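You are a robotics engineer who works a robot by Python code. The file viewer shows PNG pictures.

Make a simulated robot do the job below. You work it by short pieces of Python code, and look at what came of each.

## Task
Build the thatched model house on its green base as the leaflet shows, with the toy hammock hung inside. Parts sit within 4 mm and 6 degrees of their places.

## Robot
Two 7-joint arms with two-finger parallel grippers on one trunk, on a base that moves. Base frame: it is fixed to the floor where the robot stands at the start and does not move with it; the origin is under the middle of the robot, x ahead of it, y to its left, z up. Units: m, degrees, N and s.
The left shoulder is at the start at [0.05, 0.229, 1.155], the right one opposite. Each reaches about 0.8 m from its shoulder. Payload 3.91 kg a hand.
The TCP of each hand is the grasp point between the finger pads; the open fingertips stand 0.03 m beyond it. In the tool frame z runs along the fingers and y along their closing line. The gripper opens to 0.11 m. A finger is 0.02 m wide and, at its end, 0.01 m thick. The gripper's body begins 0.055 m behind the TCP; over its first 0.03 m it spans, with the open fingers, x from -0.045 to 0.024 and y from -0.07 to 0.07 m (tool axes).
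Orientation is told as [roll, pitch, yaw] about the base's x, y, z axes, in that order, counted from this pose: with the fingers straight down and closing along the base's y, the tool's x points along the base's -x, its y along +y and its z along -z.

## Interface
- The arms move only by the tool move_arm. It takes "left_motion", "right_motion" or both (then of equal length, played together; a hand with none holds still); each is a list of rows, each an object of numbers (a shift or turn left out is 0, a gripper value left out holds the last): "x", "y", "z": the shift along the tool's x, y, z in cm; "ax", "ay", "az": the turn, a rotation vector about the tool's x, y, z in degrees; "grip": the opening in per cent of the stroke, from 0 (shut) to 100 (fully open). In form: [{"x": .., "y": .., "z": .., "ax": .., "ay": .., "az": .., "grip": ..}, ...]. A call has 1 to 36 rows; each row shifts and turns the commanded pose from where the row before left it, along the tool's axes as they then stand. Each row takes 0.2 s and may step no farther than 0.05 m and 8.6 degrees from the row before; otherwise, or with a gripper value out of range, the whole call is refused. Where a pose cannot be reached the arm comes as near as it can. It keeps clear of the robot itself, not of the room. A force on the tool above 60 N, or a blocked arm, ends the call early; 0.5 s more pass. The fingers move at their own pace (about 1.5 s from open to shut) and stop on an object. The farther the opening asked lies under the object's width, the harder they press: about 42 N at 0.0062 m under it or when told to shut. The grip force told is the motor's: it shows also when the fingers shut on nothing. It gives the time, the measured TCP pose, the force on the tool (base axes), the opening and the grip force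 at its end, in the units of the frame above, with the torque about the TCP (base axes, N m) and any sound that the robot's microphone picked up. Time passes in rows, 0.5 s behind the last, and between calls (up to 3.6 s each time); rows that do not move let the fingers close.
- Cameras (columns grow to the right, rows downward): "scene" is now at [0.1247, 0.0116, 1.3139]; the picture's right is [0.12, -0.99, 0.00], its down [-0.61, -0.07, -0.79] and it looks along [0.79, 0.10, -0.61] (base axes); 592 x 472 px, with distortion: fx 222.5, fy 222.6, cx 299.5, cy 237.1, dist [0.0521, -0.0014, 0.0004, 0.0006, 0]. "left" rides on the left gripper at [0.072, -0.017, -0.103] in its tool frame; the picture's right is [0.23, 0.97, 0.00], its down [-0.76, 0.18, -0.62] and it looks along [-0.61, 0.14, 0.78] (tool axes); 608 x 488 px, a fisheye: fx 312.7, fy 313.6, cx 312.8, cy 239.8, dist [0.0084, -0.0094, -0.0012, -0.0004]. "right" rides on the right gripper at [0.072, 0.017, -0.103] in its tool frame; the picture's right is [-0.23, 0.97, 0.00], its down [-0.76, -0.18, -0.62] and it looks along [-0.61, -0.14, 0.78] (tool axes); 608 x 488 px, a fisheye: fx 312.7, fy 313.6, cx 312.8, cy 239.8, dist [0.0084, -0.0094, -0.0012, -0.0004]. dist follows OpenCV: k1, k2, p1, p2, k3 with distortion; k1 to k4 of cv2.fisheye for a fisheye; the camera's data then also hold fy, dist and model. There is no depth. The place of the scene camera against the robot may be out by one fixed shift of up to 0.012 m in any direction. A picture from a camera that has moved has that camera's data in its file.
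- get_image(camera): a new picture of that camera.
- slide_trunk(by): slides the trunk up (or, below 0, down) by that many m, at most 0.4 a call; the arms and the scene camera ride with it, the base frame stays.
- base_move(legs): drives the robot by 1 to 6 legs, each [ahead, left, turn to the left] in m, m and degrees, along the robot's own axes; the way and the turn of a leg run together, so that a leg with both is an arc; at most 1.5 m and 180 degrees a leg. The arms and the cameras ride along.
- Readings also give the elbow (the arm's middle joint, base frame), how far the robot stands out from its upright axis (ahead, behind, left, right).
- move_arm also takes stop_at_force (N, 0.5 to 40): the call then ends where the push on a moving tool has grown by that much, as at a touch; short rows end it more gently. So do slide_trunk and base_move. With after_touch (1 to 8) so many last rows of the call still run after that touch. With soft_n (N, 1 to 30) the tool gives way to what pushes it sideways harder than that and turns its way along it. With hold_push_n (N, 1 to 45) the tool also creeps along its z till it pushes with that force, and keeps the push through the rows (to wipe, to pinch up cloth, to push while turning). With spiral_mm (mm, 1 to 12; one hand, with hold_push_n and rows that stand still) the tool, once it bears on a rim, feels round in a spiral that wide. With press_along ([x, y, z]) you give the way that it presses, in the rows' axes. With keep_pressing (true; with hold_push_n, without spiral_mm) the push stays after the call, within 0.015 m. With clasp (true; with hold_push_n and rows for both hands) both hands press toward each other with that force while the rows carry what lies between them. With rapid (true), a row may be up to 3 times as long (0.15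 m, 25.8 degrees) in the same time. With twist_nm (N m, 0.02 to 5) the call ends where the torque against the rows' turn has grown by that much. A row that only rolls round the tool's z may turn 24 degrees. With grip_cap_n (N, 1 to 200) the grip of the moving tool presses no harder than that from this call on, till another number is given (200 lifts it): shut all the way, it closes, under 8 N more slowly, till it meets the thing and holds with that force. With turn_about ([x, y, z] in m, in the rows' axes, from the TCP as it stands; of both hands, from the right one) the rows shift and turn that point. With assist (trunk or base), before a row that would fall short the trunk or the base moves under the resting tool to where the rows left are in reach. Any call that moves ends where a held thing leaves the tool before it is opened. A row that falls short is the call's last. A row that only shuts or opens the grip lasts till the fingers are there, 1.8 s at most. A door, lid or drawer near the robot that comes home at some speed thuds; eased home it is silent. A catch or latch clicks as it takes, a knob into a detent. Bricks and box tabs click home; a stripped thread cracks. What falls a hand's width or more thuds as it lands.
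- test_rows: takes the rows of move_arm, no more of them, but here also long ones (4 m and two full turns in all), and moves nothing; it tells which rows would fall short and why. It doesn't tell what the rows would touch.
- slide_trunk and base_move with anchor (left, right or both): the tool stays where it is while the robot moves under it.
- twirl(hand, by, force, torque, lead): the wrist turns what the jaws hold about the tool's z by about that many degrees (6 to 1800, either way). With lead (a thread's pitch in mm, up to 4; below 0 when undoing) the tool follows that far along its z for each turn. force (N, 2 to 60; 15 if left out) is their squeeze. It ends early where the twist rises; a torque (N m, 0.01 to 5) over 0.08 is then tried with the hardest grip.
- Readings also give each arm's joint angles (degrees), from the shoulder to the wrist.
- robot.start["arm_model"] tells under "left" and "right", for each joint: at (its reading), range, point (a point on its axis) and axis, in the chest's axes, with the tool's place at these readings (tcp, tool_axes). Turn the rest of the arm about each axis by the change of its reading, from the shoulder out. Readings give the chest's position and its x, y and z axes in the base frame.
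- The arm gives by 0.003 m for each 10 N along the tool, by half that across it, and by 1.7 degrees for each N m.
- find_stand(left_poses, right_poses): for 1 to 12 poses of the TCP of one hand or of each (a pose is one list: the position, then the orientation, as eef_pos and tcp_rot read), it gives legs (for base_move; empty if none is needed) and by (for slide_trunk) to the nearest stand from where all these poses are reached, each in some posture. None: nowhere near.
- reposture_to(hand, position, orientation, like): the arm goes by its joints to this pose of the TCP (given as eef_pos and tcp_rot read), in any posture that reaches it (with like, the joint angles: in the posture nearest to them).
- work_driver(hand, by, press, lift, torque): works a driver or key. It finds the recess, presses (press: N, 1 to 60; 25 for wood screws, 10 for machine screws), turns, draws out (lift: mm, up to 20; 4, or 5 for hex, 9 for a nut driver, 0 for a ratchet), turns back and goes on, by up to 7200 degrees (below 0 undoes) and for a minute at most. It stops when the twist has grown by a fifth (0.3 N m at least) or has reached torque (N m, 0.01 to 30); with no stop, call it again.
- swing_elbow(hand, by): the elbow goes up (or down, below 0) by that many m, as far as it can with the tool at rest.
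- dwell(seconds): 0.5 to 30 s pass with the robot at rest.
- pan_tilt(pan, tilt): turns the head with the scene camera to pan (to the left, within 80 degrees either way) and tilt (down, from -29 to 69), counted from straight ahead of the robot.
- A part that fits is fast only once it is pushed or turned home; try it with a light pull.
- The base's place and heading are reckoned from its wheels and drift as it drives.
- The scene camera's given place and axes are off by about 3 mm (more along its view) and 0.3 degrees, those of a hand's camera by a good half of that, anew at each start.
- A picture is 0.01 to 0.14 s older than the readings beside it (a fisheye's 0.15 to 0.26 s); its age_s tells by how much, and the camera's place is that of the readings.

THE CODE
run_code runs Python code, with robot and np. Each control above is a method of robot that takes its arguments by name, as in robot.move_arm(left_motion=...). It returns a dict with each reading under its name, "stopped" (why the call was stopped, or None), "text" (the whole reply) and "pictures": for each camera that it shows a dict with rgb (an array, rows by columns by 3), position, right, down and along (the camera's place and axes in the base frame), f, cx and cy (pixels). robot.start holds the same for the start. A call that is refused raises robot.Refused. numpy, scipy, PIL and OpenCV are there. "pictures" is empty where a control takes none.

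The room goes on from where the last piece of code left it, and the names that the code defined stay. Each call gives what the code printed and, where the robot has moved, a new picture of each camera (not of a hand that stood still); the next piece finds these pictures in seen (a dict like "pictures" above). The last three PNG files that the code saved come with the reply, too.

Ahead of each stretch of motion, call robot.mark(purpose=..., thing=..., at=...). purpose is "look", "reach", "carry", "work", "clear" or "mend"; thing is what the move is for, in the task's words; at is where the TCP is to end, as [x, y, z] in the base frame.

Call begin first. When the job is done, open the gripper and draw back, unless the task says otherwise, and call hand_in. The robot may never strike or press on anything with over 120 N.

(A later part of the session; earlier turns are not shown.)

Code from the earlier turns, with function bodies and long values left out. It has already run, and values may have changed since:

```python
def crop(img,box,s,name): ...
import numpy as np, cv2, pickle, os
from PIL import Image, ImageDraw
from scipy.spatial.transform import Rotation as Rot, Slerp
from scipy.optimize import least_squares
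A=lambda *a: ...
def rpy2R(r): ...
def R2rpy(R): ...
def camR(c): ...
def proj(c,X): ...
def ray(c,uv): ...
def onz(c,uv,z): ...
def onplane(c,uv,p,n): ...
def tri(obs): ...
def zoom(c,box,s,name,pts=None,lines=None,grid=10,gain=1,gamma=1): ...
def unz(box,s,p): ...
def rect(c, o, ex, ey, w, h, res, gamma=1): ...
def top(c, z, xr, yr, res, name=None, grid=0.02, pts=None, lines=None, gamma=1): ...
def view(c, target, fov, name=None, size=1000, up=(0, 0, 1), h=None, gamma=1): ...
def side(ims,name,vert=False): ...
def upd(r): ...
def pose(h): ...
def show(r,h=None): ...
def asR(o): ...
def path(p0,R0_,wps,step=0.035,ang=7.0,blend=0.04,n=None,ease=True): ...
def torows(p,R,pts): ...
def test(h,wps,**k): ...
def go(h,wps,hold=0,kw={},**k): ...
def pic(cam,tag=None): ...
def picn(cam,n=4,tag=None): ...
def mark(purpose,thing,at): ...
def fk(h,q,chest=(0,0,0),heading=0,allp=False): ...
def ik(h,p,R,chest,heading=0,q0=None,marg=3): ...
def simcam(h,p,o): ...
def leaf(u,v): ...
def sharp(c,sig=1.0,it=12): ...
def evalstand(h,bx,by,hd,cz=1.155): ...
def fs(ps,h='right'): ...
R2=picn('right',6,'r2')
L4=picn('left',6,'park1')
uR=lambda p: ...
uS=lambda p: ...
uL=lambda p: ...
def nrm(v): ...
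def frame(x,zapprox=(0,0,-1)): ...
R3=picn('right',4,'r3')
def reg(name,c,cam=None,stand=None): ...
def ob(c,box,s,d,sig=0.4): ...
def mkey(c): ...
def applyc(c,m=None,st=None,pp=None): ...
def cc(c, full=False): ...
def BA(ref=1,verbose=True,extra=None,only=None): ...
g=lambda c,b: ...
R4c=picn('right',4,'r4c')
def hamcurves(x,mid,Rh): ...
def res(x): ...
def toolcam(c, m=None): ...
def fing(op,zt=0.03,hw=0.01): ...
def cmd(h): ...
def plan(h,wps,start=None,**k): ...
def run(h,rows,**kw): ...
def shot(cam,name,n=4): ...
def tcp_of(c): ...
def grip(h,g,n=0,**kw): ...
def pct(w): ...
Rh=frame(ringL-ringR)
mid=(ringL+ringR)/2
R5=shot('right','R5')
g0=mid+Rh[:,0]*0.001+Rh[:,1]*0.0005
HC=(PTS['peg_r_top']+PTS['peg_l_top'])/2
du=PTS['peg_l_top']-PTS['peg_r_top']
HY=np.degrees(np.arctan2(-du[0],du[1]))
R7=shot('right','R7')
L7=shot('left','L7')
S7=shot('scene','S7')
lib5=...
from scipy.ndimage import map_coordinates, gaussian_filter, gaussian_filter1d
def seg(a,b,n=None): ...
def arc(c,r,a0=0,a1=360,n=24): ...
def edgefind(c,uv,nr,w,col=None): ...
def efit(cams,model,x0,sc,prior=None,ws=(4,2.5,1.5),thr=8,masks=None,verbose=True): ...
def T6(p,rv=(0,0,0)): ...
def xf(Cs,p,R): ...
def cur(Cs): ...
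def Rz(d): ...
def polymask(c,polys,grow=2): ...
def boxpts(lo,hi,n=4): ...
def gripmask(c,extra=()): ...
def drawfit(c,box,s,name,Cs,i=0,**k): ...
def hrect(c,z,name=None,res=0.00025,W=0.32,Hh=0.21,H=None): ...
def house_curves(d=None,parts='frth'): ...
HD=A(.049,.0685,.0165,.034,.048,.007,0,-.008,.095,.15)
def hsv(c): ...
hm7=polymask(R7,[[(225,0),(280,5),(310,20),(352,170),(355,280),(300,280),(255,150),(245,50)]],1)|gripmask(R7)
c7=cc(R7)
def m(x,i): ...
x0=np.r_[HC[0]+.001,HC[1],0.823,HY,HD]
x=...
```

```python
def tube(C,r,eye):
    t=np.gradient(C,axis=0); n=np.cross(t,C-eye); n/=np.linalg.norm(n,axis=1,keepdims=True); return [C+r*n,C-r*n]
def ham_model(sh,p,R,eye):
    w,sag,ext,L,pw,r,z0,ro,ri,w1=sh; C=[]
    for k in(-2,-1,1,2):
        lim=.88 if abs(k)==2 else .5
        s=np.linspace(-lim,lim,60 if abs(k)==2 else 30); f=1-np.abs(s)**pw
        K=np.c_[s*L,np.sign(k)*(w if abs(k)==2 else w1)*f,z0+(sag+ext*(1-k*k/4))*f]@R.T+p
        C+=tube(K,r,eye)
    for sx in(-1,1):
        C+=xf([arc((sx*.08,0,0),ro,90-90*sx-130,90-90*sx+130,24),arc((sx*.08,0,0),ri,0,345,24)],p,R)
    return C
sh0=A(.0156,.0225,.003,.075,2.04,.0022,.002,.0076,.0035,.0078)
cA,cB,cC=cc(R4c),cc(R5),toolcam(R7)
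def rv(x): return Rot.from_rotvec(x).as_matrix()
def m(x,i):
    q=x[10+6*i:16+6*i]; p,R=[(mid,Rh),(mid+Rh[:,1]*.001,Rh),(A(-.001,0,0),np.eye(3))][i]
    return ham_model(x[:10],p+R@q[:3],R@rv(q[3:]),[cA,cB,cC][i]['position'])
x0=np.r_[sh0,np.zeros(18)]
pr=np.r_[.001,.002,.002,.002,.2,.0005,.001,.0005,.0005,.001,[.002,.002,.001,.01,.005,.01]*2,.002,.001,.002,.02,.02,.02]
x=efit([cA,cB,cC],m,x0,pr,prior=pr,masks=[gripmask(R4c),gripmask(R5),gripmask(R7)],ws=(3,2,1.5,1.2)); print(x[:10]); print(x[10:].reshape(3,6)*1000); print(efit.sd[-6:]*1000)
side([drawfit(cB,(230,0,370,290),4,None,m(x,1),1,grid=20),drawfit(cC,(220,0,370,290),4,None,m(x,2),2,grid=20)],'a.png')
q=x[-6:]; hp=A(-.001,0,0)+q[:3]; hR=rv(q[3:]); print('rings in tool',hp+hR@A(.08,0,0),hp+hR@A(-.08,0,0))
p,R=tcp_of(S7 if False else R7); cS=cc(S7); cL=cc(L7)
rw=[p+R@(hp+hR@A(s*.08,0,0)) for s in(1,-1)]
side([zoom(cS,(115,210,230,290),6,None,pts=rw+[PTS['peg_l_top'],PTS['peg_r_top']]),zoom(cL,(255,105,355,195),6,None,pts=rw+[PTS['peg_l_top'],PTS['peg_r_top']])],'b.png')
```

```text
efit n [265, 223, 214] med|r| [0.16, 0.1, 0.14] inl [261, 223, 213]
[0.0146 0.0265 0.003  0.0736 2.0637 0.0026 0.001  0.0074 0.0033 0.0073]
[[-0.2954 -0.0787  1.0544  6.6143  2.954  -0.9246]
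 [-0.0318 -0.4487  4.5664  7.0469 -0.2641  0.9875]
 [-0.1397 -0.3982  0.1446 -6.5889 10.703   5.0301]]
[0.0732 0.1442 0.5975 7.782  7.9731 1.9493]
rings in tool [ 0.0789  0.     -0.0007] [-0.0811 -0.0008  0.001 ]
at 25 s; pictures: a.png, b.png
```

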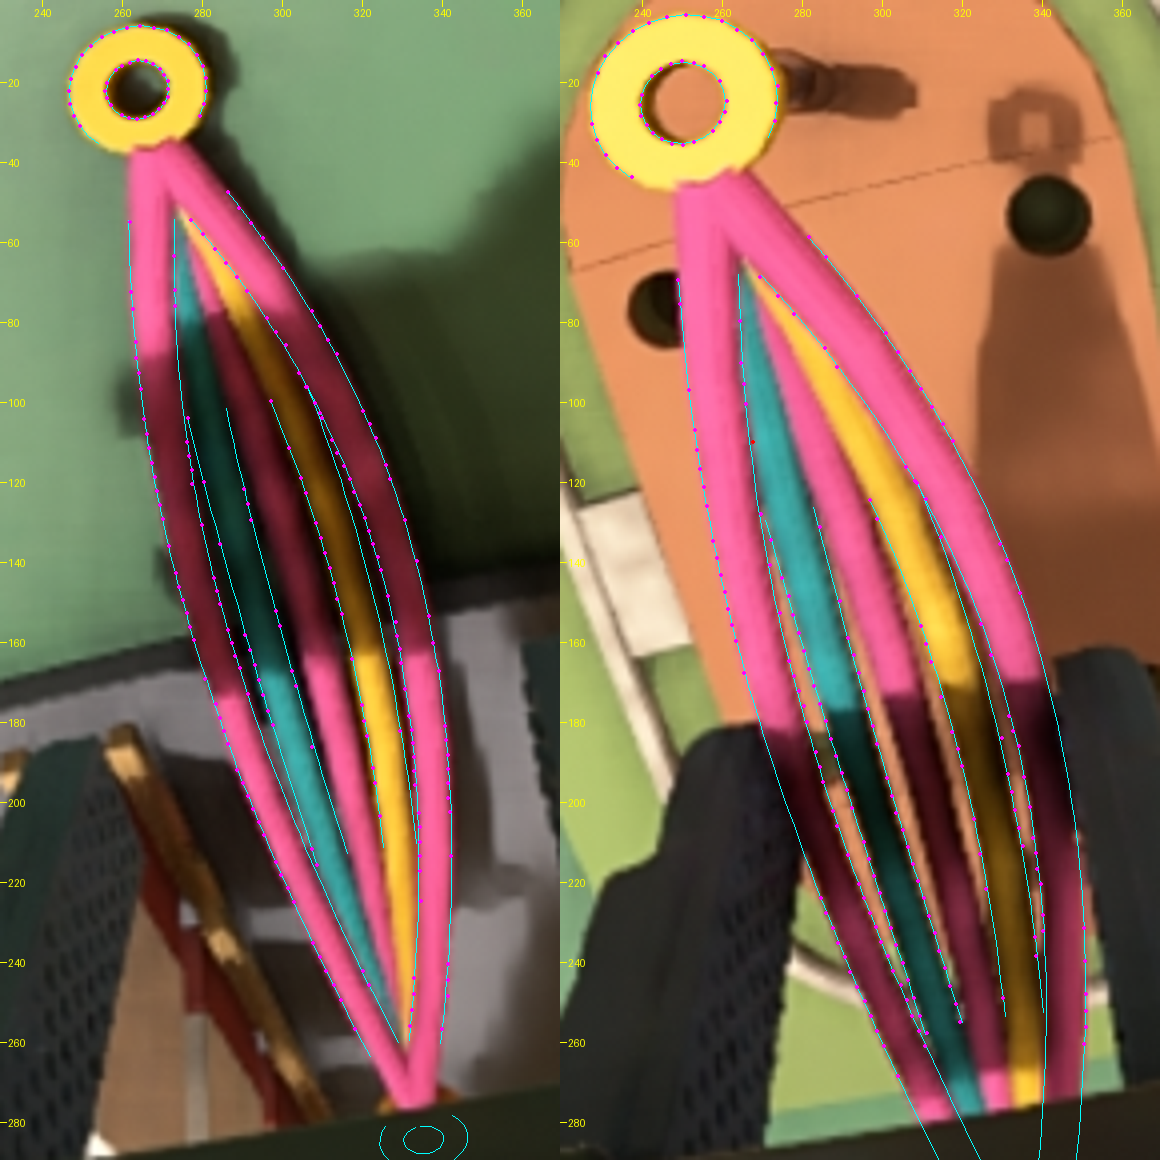

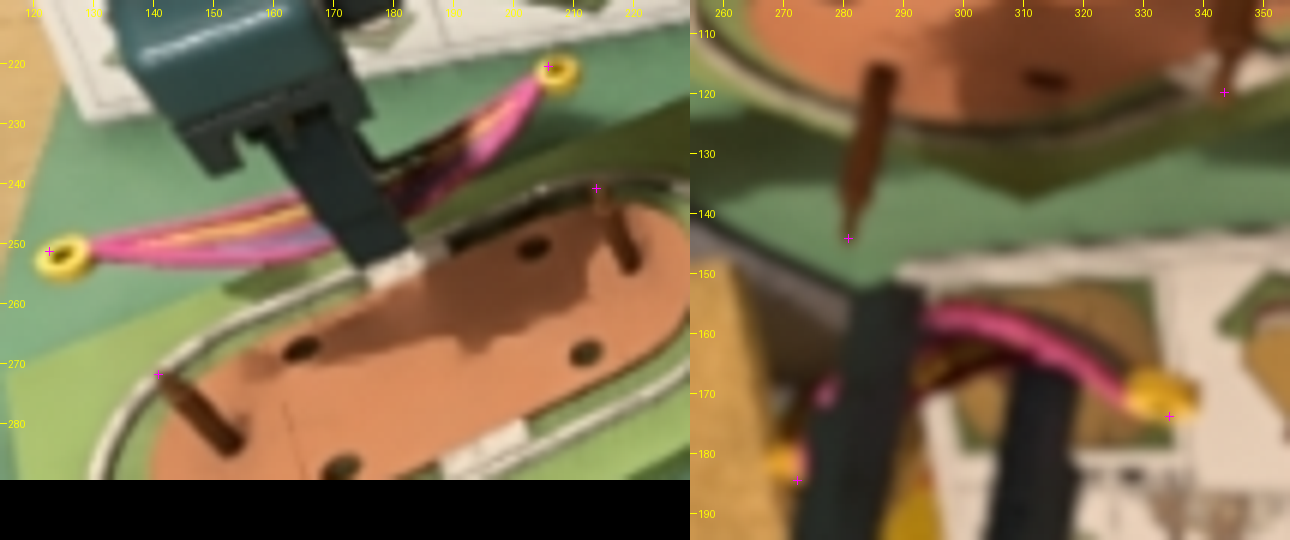

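```python
lib6=r'''
def shot(cam,name,n=4):
    c=reg(name,picn(cam,n,name))
    if cam in CMD: c['cmd']=cmd(cam)
    return c
def camat(c,p,R):
    t=toolcam(c); d=dict(c); d['position']=p+R@t['position']; M=camR(t)@R.T; d['right'],d['down'],d['along']=M; return d
def ck(c): return camat(c,*c['cmd'])
def rv(x): return Rot.from_rotvec(x).as_matrix()
def rvd(R): return Rot.from_matrix(R).as_rotvec(degrees=True)
def fitpose(c,model,p,R,mask=None,sp=0.003,sr=(0.004,0.004,0.02),ws=(4,2.5,1.5),thr=8,verbose=True):
    # rigid pose of a model; model(p,R,eye)->curves ; turns about the camera's frame axes (world or tool)
    pr=np.r_[np.ones(3)*sp,np.ones(3)*sr]
    f=lambda x,i: model(p+x[:3],rv(x[3:])@R,c['position'])
    x=efit([c],f,np.zeros(6),pr,prior=pr,masks=[mask],ws=ws,thr=thr,verbose=verbose)
    if verbose: print('  shift mm',(x[:3]*1000).round(2),'turn',np.degrees(x[3:]).round(2),'sd',(efit.sd[:3]*1000).round(2),np.degrees(efit.sd[3:]).round(2))
    fitpose.curves=f(x,0); fitpose.cam=c
    return p+x[:3],rv(x[3:])@R
def lastfit(box=(100,0,500,300),s=3,name=None,extra=[],**k): return drawfit(fitpose.cam,box,s,name,fitpose.curves+list(extra),grid=20,**k)
def tcp_for(H,pl,Rl,inh):
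    # H: house pose; (pl,Rl): part in the house; inh: part in the tool
    Rp=H[1]@Rl; pp=H[0]+H[1]@A(pl); R=Rp@inh[1].T; return pp-R@inh[0],R
def HW(H,p): return H[0]+A(p)@H[1].T
'''
open('lib6.py','w').write(lib6); exec(lib6)
HD=A(.0491,.0681,.0162,.034,.048,.0073,0,-.008,.0955,.1502); SH=x[:10].copy()
R7['cmd']=cmd('right')
hmod=lambda p,R,e: xf(house_curves(None,'frthb'),p,R)
H=fitpose(ck(R7),hmod,A(.5794,.4674,.8232),Rz(22.5),hm7); print(H[0],rvd(H[1]))
inh=(hp,hR); Rl=rpy2R((0,0,-90))
p,R=tcp_for(H,(0,0,0.0526+0.009),Rl,inh); print(p,R2rpy(R))
go('right',[(p,R)],hold=1,step=0.02)
R8=shot('right','R8'); L8=shot('left','L8'); S8=shot('scene','S8')
H8=fitpose(ck(R8),hmod,*H,hm7); print(H8[0],rvd(H8[1]))
pegs=[HW(H8,(0,s*.08,.0526)) for s in(1,-1)]
side([lastfit((130,0,470,290),3),zoom(ck(R8),(220,0,300,70),7,None,pts=pegs)],'a.png')
side([zoom(sharp(S8,.7,8),(125,225,235,295),6,None),zoom(sharp(L8,1,10),(255,95,365,165),6,None)],'b.png')
```

```text
efit n [253] med|r| [0.17] inl [250]
  shift mm [-1.98  1.87  1.54] turn [0.22 0.09 0.1 ] sd [0.07 0.08 0.13] [0.14 0.1  0.04]
[0.5774 0.4693 0.8247] [ 0.2344  0.0423 22.595 ]
[0.5774 0.4702 0.8865] [ -0.3735  -0.3757 -67.1148]
right pos [0.5803, 0.4681, 0.8836] rot [-0.7, -0.7, -67.0] F [-0.4, -0.1, 0.1] T [0.02, 0.02, -0.03] open 0.0347 gf 20.1 q [76.8, 18.6, -84.9, 76.3, -102.1, 88.7, -25.0]
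 t 26.5 stopped: None ["right joints allow a turn about the tool's z of: [200.0, -140.0]"]
  dev [ 2.86 -2.14 -2.88 -0.43  0.17  0.11]
(resync right [ 2.9 -2.1 -2.9] )
efit n [208] med|r| [0.23] inl [200]
  shift mm [ 2.06 -2.42 -3.49] turn [-0.28  0.24 -0.07] sd [0.07 0.07 0.13] [0.13 0.09 0.05]
[0.5795 0.4668 0.8213] [ 0.0106  0.337  22.5201]
at 27 s; pictures: scene, right, a.png, b.png
```

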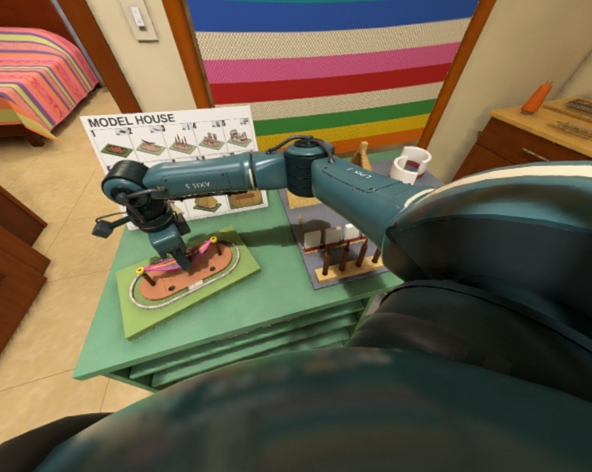

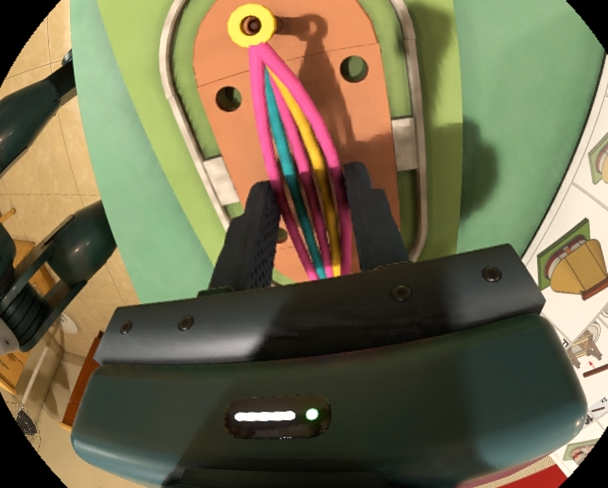

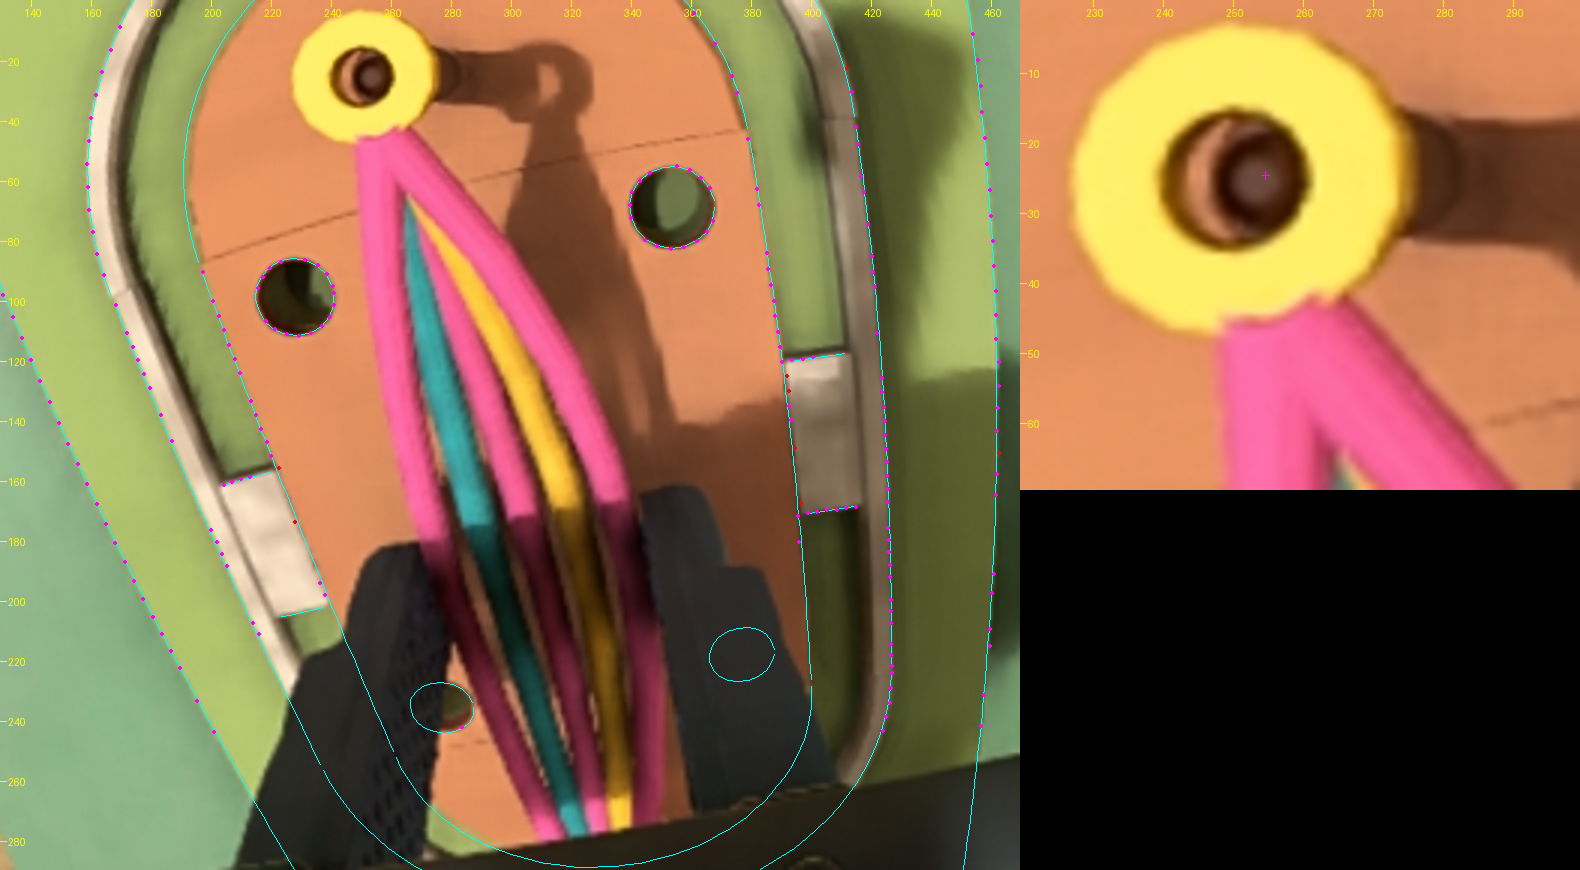

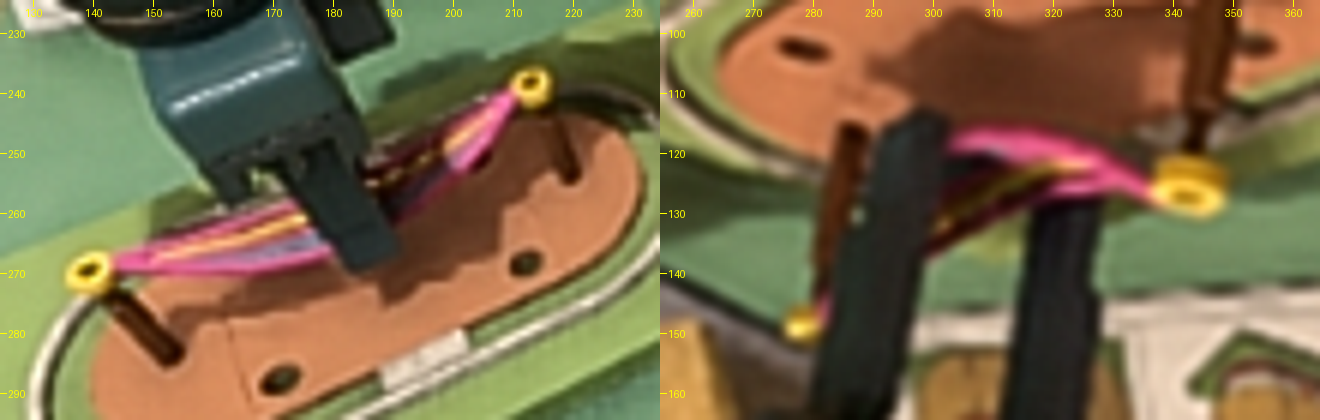

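```python
CMD['right']=(p,R); R8['cmd']=(p,R)
lib6+=r'''
def cmd(h):
    p,R=pose(h)
    if h in CMD:
        q,Q=CMD[h]
        if np.linalg.norm(p-q)<0.008 and Rot.from_matrix(Q@R.T).magnitude()<0.03: return q,Q
        print('(resync',h,((p-q)*1000).round(1),')')
    CMD[h]=(p,R); return p,R
def down(h,d,steps,f=3,dirn=(0,0,-1),lat=(0,0,0),**kw):
    # straight move with a force stop; steps: list of row lengths in mm
    p,R=cmd(h); dirn=nrm(dirn); s=np.cumsum(steps)*1e-3; pts=[(p+A(lat)+dirn*x,R,None) for x in s]
    return run(h,torows(p,R,pts),stop_at_force=f,**kw)
'''
open('lib6.py','w').write(lib6); exec(lib6)
H8=fitpose(ck(R8),hmod,*H,hm7); print(H8[0],rvd(H8[1]))
p2,R2_=tcp_for(H8,(0,0,0.0526+0.009),Rl,inh); print((p2-p)*1000,rvd(R2_@R.T))
lat=(p2-p)*[1,1,0]*0.8
r=down('right',0,[2,3,3,2,2,1.5,1.5,1,1,1],f=3,lat=lat)
R9=shot('right','R9'); L9=shot('left','L9'); S9=shot('scene','S9')
side([zoom(sharp(S9,.7,8),(125,225,235,295),6,None),zoom(sharp(L9,1,10),(255,95,365,165),6,None)],'b.png')
```

```text
efit n [213] med|r| [0.22] inl [208]
  shift mm [-0.6   0.17 -0.64] turn [ 0.09  0.08 -0.16] sd [0.07 0.07 0.12] [0.11 0.09 0.05]
[0.5768 0.4694 0.8241] [ 0.34    0.1011 22.4324]
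[-0.5113  0.0718 -0.6353] [ 0.0913  0.0781 -0.1625]
right pos [0.5785, 0.47, 0.8721] rot [-0.7, -0.6, -67.1] F [-0.5, -0.2, -0.1] T [0.03, 0.01, 0.02] open 0.0347 gf 19.8 q [75.6, 18.3, -85.5, 75.7, -102.9, 87.3, -25.2]
 t 29.0 stopped: stopped in row 10 (right hand): the force on the tool changed by as much as was asked; the commanded pose now lies on the row's line, as far along as the tool got ["right joints allow a turn about the tool's z of: [200.0, -140.0]", "stopped in row 10 (right hand): the force on the tool changed by as much as was asked; the commanded pose now lies on the row's line, as far along as the tool got"]
  dev [ 1.47 -0.29  3.62 -0.33  0.21  0.01]
at 29 s; pictures: scene, right, b.png
```

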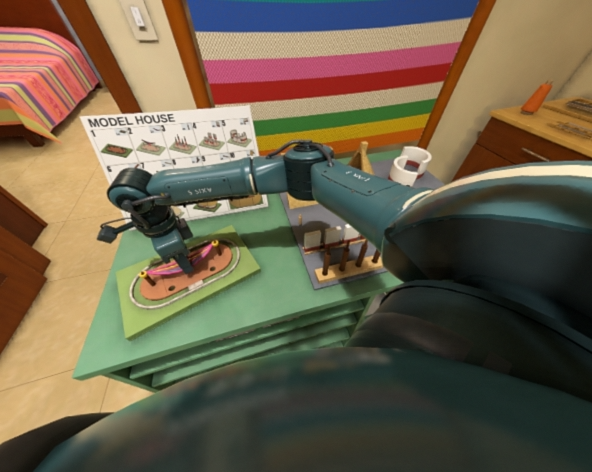

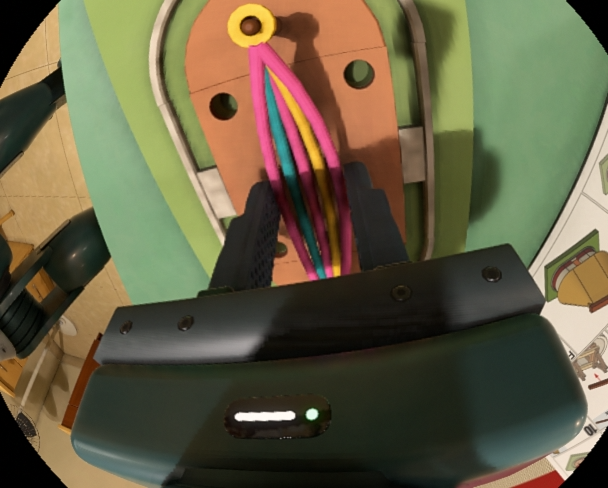

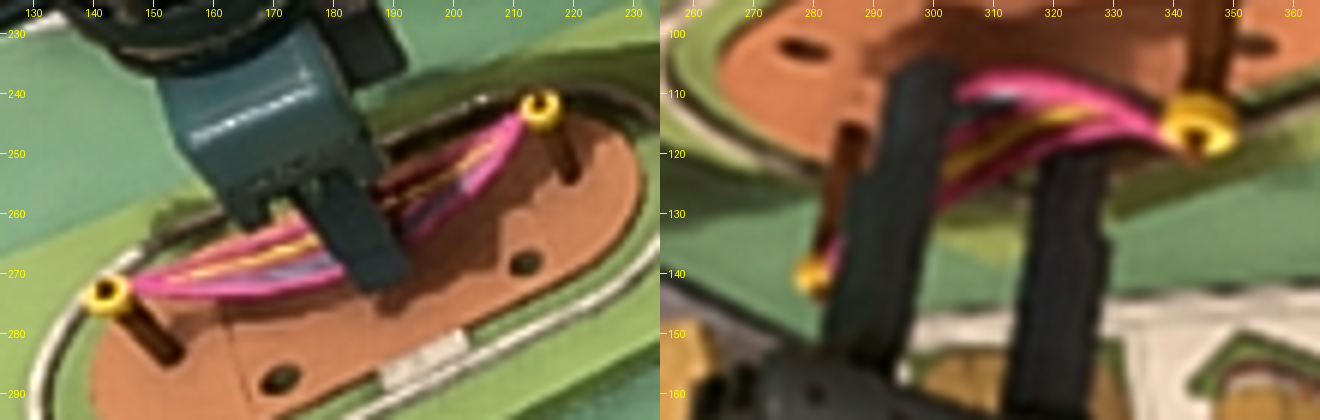

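```python
src=open('lib4.py').read()
lib6+=r'''
def run(h,rows,**kw):
    p,R=cmd(h); m0,_=pose(h); Ps=[p]; Rs=[R]
    r=upd(robot.move_arm(**{h+'_motion':rows},**kw))
    for w in rows:
        p=p+R@A(w.get('x',0),w.get('y',0),w.get('z',0))/100; R=R@Rot.from_rotvec([w.get('ax',0),w.get('ay',0),w.get('az',0)],degrees=True).as_matrix(); Ps.append(p); Rs.append(R)
    m,M=pose(h)
    if r['stopped'] or any(k in kw for k in('hold_push_n','soft_n')):
        if r['stopped'] and "row's line" in r['stopped']:
            e=m-BIAS; best=None
            for i in range(len(rows)):
                d=Ps[i+1]-Ps[i]; t=np.clip((e-Ps[i])@d/max(d@d,1e-12),0,1); q=Ps[i]+t*d; k=np.linalg.norm(q-e)
                if best is None or k<best[0]: best=(k,q,Rs[i+1])
            left=(p-best[1])*1000; CMD[h]=best[1:]; print('  stop; left to go',left.round(1))
        else: CMD[h]=(m-BIAS,M)
    else:
        CMD[h]=(p,R); d=np.r_[(m-p)*1000,Rot.from_matrix(M@R.T).as_rotvec(degrees=True)]; DEV.append(d)
        if np.linalg.norm(m-p)<0.006: BIAS[:]=0.6*BIAS+0.4*(m-p)
    q,Q=CMD[h]; ex=[l for l in r['text'].split('\n') if l.strip() and not l.startswith(('time_s','left_','right_','trunk travel','robot x','stands out','chest ','head pan','stopped in','left joints','right joints'))]
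    print('%s t%.1f cmd'%(h[0],r['time_s']),q.round(4),R2rpy(Q).round(1),'dev',((m-q)*1000).round(1),rvd(M@Q.T).round(1),'F',r[h+'_force'],'T',r[h+'_ft_torque'],'op',r[h+'_opening'],'gf',r[h+'_finger_force'],'q',np.round(r[h+'_joint angles']).astype(int).tolist(),('STOP '+r['stopped'][:110]) if r['stopped'] else '',ex or '')
    return r
'''
open('lib6.py','w').write(lib6); exec(lib6)
BIAS=A(0.0012,-0.0008,-0.0008)
CMD['right']=(p+lat+A(0,0,-0.0142),R); R9['cmd']=CMD['right']
H=fitpose(ck(R9),hmod,*H8,hm7); print(H[0],rvd(H[1]))
p,R=cmd('right')
mark('clear','hammock',p+A(0,0,0.06))
grip('right',48)
post=PTS['post1']-BIAS
Y0=-67.5
go('right',[(p+A(0,0,0.05),R)],step=0.025)
L10=shot('left','L10'); S10=shot('scene','S10')
mark('reach','post',(post[0],post[1],0.912))
go('right',[((p[0]-0.015,p[1]-0.06,0.985),(0,0,Y0),36),((post[0],post[1],0.978),(0,0,Y0))],hold=1)
R11=shot('right','R11'); S11=shot('scene','S11'); L11=shot('left','L11')
zoom(R11,(180,60,440,300),5,'a.png',grid=20,gamma=0.7)
side([zoom(sharp(S11,.7,8),(125,225,235,305),6,None),zoom(sharp(L11,1,10),(255,75,365,155),6,None)],'b.png')
```

```text
efit n [194] med|r| [0.26] inl [178]
  shift mm [ 0.49 -0.41 -0.33] turn [ 0.14 -0.06 -0.01] sd [0.07 0.06 0.12] [0.14 0.11 0.06]
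[0.5773 0.469  0.8238] [ 0.4699  0.0108 22.4195]
r t29.5 cmd [0.577  0.4703 0.8723] [ -0.4  -0.4 -67.1] dev [ 1.5 -0.3 -0.3] [-0.3  0.2  0. ] F [0.3, -0.1, 0.3] T [-0.03, 0.04, 0.02] op 0.0527 gf 0.2 q [76, 18, -86, 76, -103, 87, -25]  
r t30.4 cmd [0.577  0.4703 0.9223] [ -0.4  -0.4 -67.1] dev [ 1.  -0.5 -2.4] [-0.3  0.2  0.1] F [0.7, 0.0, 0.7] T [0.0, 0.02, -0.01] op 0.0527 gf 0.1 q [80, 19, -83, 78, -100, 92, -24]  
r t33.2 cmd [0.4982 0.1352 0.978 ] [  0.    0.  -67.5] dev [ 0.6 -2.9  0.4] [-0.1  0.1  0.2] F [-0.2, -0.5, 0.4] T [0.03, 0.03, -0.02] op 0.0399 gf 0.0 q [76, 89, -73, 140, -88, 92, -31]
at 33 s; pictures: scene, right, a.png, b.png
```

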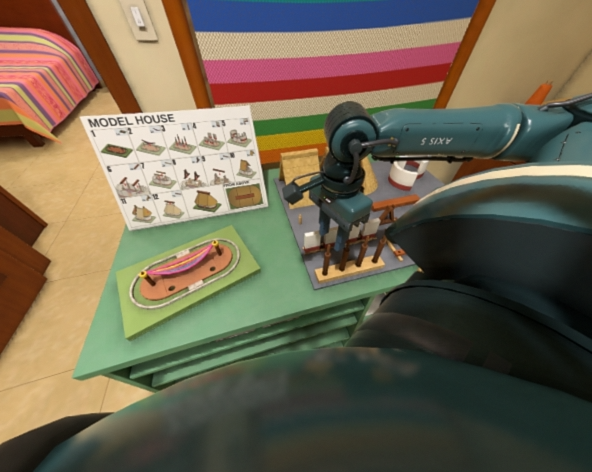

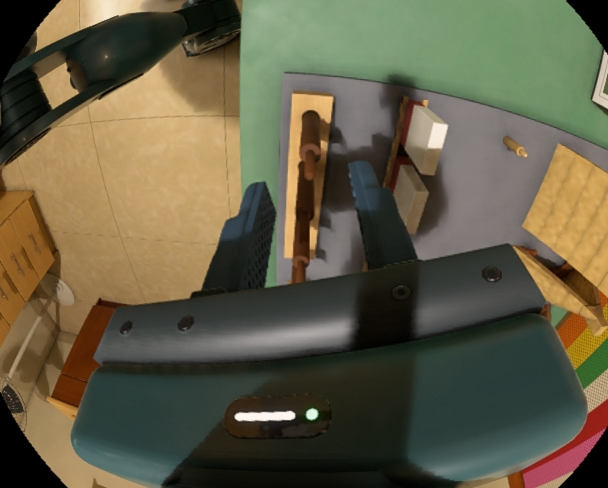

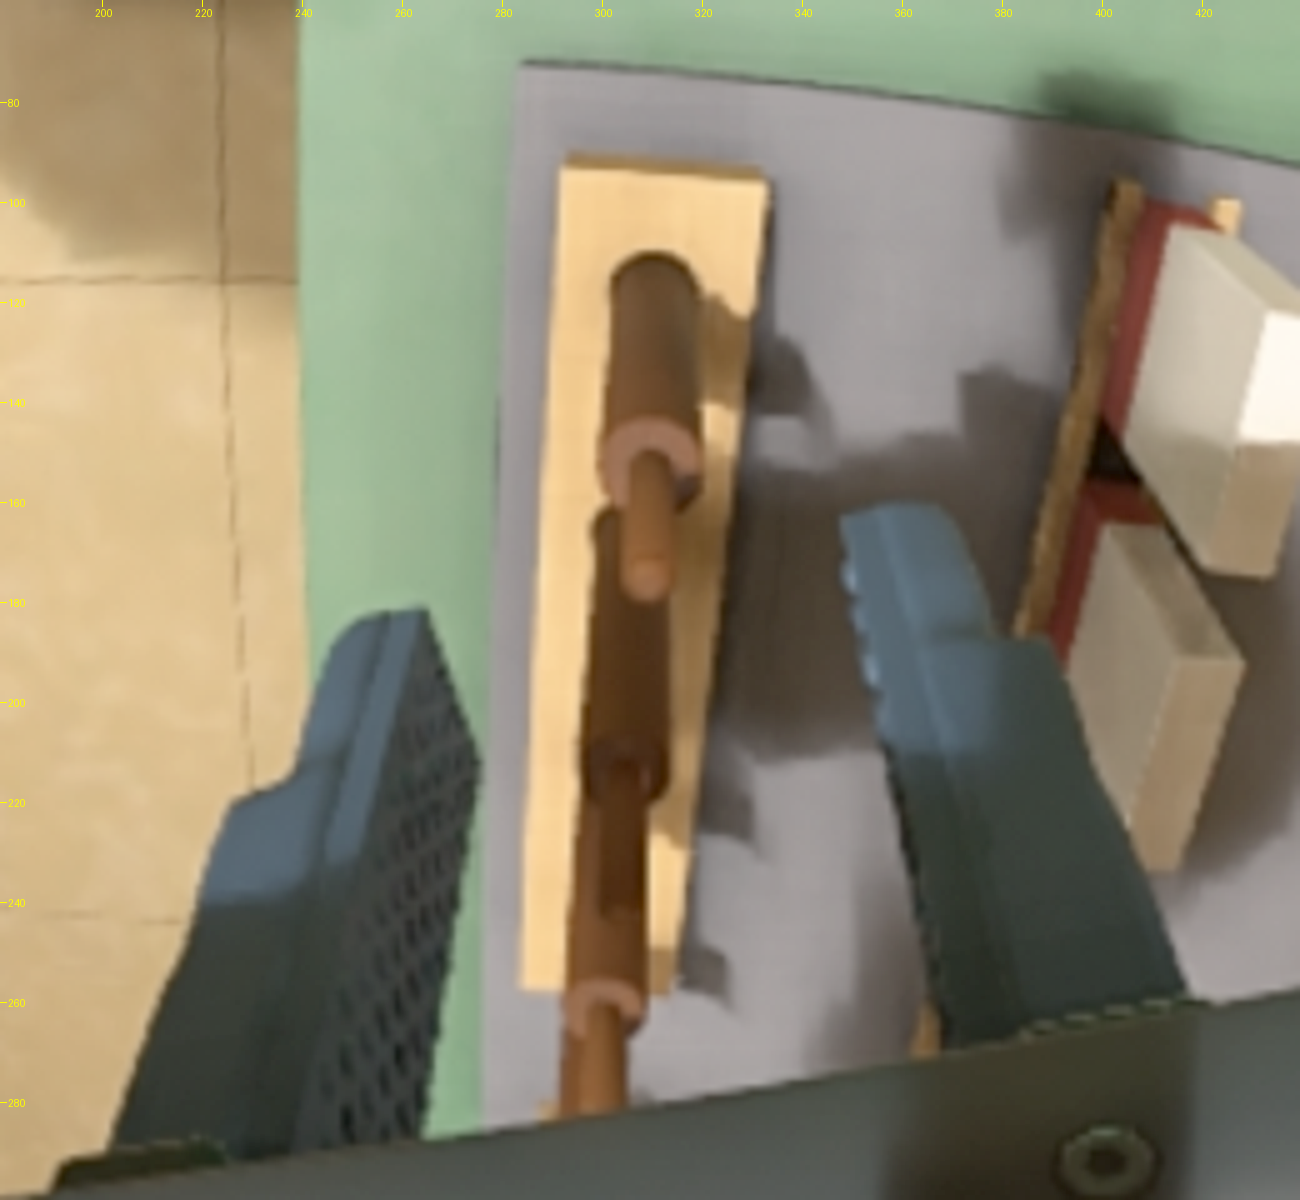

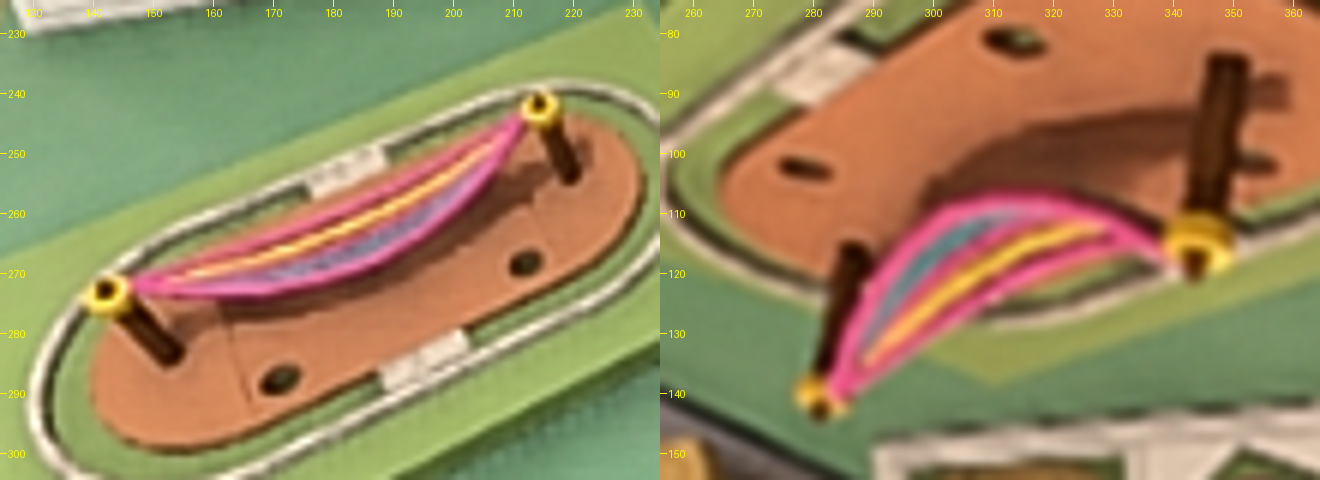

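```python
def cyl_sil(a,b,r,eye,n=20):
    C=seg(a,b,n); return tube(C,r,eye)
def circ3(cn,ax,r,eye,a0=-180,a1=170,n=24):
    # circle round axis ax; angle 0 points to the eye
    ax=nrm(ax); e=eye-cn; e=nrm(e-ax*(e@ax)); f=np.cross(ax,e); t=np.radians(np.linspace(a0,a1,n))
    return cn+r*(np.cos(t)[:,None]*e+np.sin(t)[:,None]*f)
def post_model(p,ax,eye,d,L=0.07,bottom=False,tip=True):
    r,rp,lp=d; ax=nrm(ax)
    C=cyl_sil(p-ax*0.003,p-ax*L,r,eye,24)+[circ3(p,ax,r,eye,-130,130,18)]+cyl_sil(p+ax*0.004,p+ax*(lp-0.004),rp,eye,10)
    if tip: C.append(circ3(p+ax*lp,ax,rp*0.75,eye,120,240,6))
    if bottom: C.append(circ3(p-ax*L,ax,r,eye,-70,70,12))
    return C
def rack_model(p,yaw,w=0.017,l=0.09):
    return xf([seg((-w,l,0),(w,l,0)),seg((-w,-l,0),(w,-l,0)),seg((-w,-l,0),(-w,l,0),50),seg((w,-l,0),(w,l,0),50)],p,Rz(yaw))
cams=[ck(R11),cc(R2,True),cc(R3,True),cc(R4c)]
def m(x,i):
    o=np.zeros(3) if i==0 else x[12+3*(i-1):15+3*(i-1)]
    return post_model(x[:3]+o,(x[3],x[4],1),cams[i]['position'],x[5:8])+rack_model(x[8:11]+o,x[11])
x0=np.r_[0.4985,0.1355,0.902,0,0,.006,.0027,.03,0.504,0.0675,0.824,4.7,[0.001,-.001,-.001]*3]
pr=np.r_[.002,.002,.003,.02,.02,.001,.001,.003,.002,.002,.002,.5,[.002]*9]
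x=efit(cams,m,x0,pr,prior=pr,masks=[gripmask(c) for c in (R11,R2,R3,R4c)]); print(x); print(efit.sd)
side([drawfit(cams[0],(270,80,350,270),5,None,m(x,0),0,gamma=.7),drawfit(cams[1],(360,70,430,150),6,None,m(x,1),1,gamma=.7),drawfit(cams[3],(145,160,225,300),5,None,m(x,3),3,gamma=.7)],'a.png')
```

```text
efit n [171, 165, 159, 114] med|r| [0.18, 0.11, 0.11, 0.16] inl [166, 164, 158, 114]
[ 0.4979  0.1334  0.8988 -0.0013 -0.0034  0.0068  0.0029  0.0319  0.5032  0.0647  0.82    4.4804  0.0024  0.0021  0.0004  0.0013  0.001   0.0014
  0.0002 -0.0017 -0.0007]
[0.0001 0.0002 0.0006 0.0018 0.0029 0.     0.0001 0.0005 0.0001 0.0002 0.0005 0.0489 0.0001 0.0002 0.0007 0.0001 0.0002 0.0007 0.0005 0.0008 0.0009]
at 33 s; pictures: a.png
```

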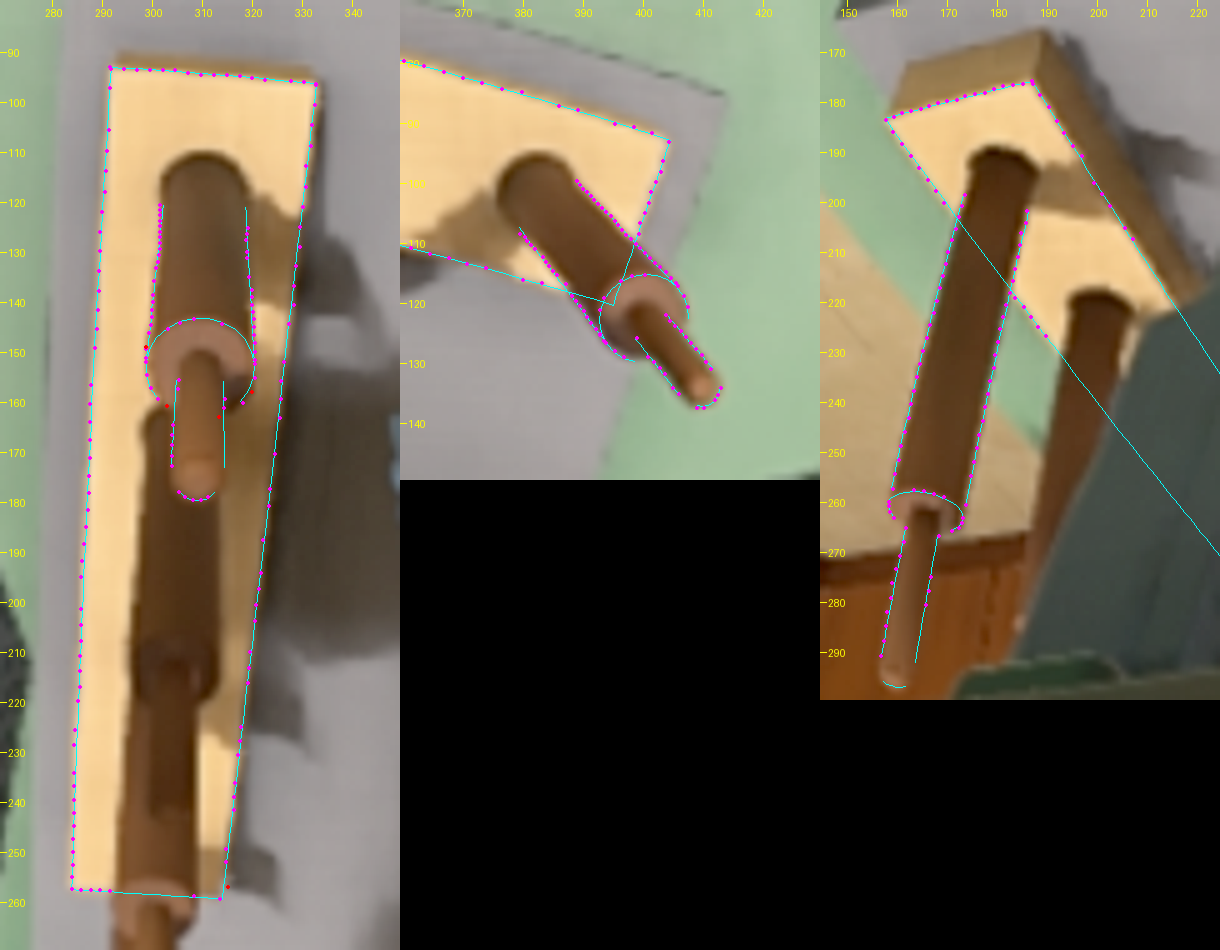

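```python
PD=A(.0069,.003,.032); P1=x[:3].copy(); RK=(x[8:11].copy(),x[11])
Rd=rpy2R((0,0,Y0))
gp=A(P1[0],P1[1],P1[2]+0.006)
go('right',[(gp+A(0,0,.04),Rd),(gp,Rd,27)],step=0.022)
grip('right',0,grip_cap_n=30)
go('right',[(gp+A(0,0,.028),Rd)],step=0.01)
R12=shot('right','R12')
zoom(R12,(240,60,380,290),5,'a.png',grid=20,gamma=0.7)
```

```text
r t34.7 cmd [0.4979 0.1334 0.9048] [  0.    0.  -67.5] dev [ 1.7 -1.3  0.7] [-0.4 -0.2  0.1] F [0.2, -0.3, 0.1] T [0.03, -0.02, -0.01] op 0.0293 gf 0.0 q [66, 88, -81, 139, -102, 81, -30]  
r t36.1 cmd [0.4979 0.1334 0.9048] [  0.    0.  -67.5] dev [ 2.  -1.1  0.6] [-0.3 -0.2  0.1] F [-1.3, 0.0, -0.5] T [0.0, -0.01, -0.01] op 0.0128 gf 24.6 q [66, 88, -81, 139, -103, 81, -30]  
r t37.2 cmd [0.4979 0.1334 0.9328] [  0.    0.  -67.5] dev [-0.9 -0.7  1.4] [-0.5  0.1  0.1] F [-0.2, 0.4, -0.3] T [0.0, -0.01, -0.02] op 0.0128 gf 24.6 q [69, 89, -77, 140, -97, 86, -30]
at 37 s; pictures: scene, right, a.png
```

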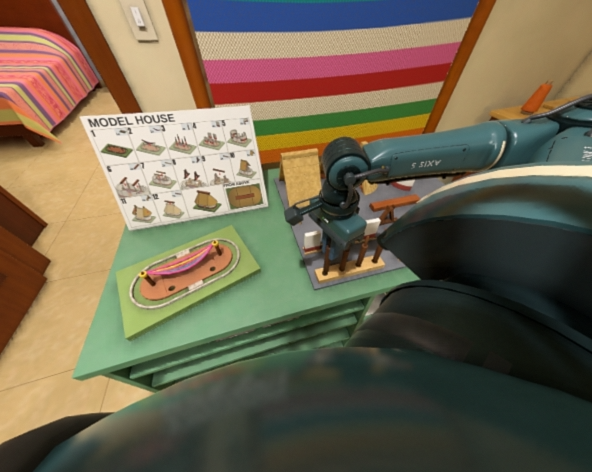

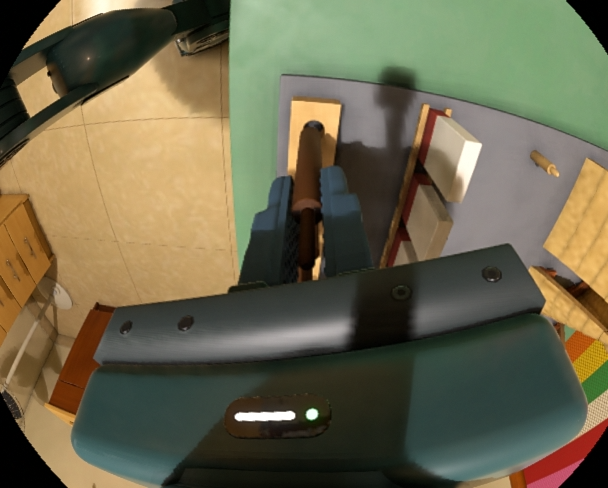

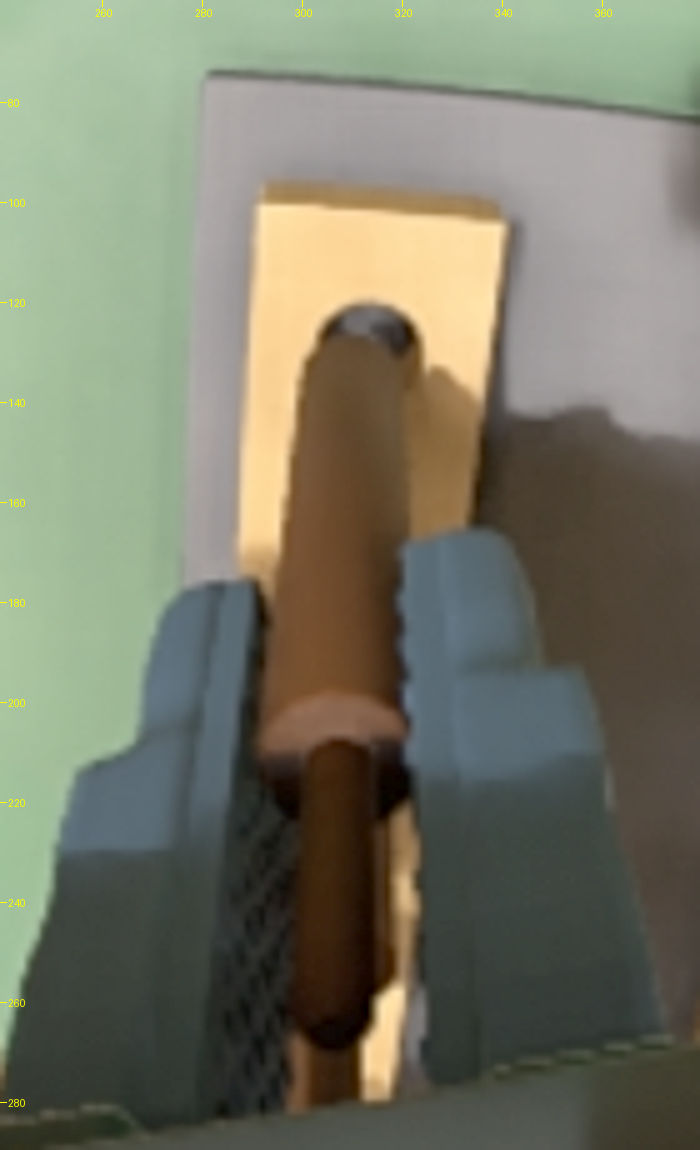

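```python
H=(A(0.5773,0.469,0.8238),Rz(22.45))
hole=lambda sx,sy,H_=None: HW(H_ or H,(sx*.034,sy*.048,0))
t=hole(1,-1); mark('carry','post',t+A(0,0,0.081))
go('right',[(gp+A(0,0.01,.09),Rd),(t+A(-0.005,-0.02,0.175),Rd),(t+A(0,0,0.145),Rd),(t+A(0,0,0.101+0.007),Rd)],hold=1,blend=0.03)
R13=shot('right','R13'); L13=shot('left','L13')
zoom(R13,(130,0,430,290),4.5,'a.png',grid=20,gamma=0.8)
```

```text
r t40.4 cmd [0.6271 0.4376 0.9318] [  0.    0.  -67.5] dev [ 0.2 -0.2 -1.1] [-0.4  0.   0.1] F [-0.3, 0.1, -0.3] T [-0.01, 0.01, 0.03] op 0.0128 gf 24.3 q [80, 24, -80, 75, -100, 93, -32]
at 40 s; pictures: scene, right, a.png
```

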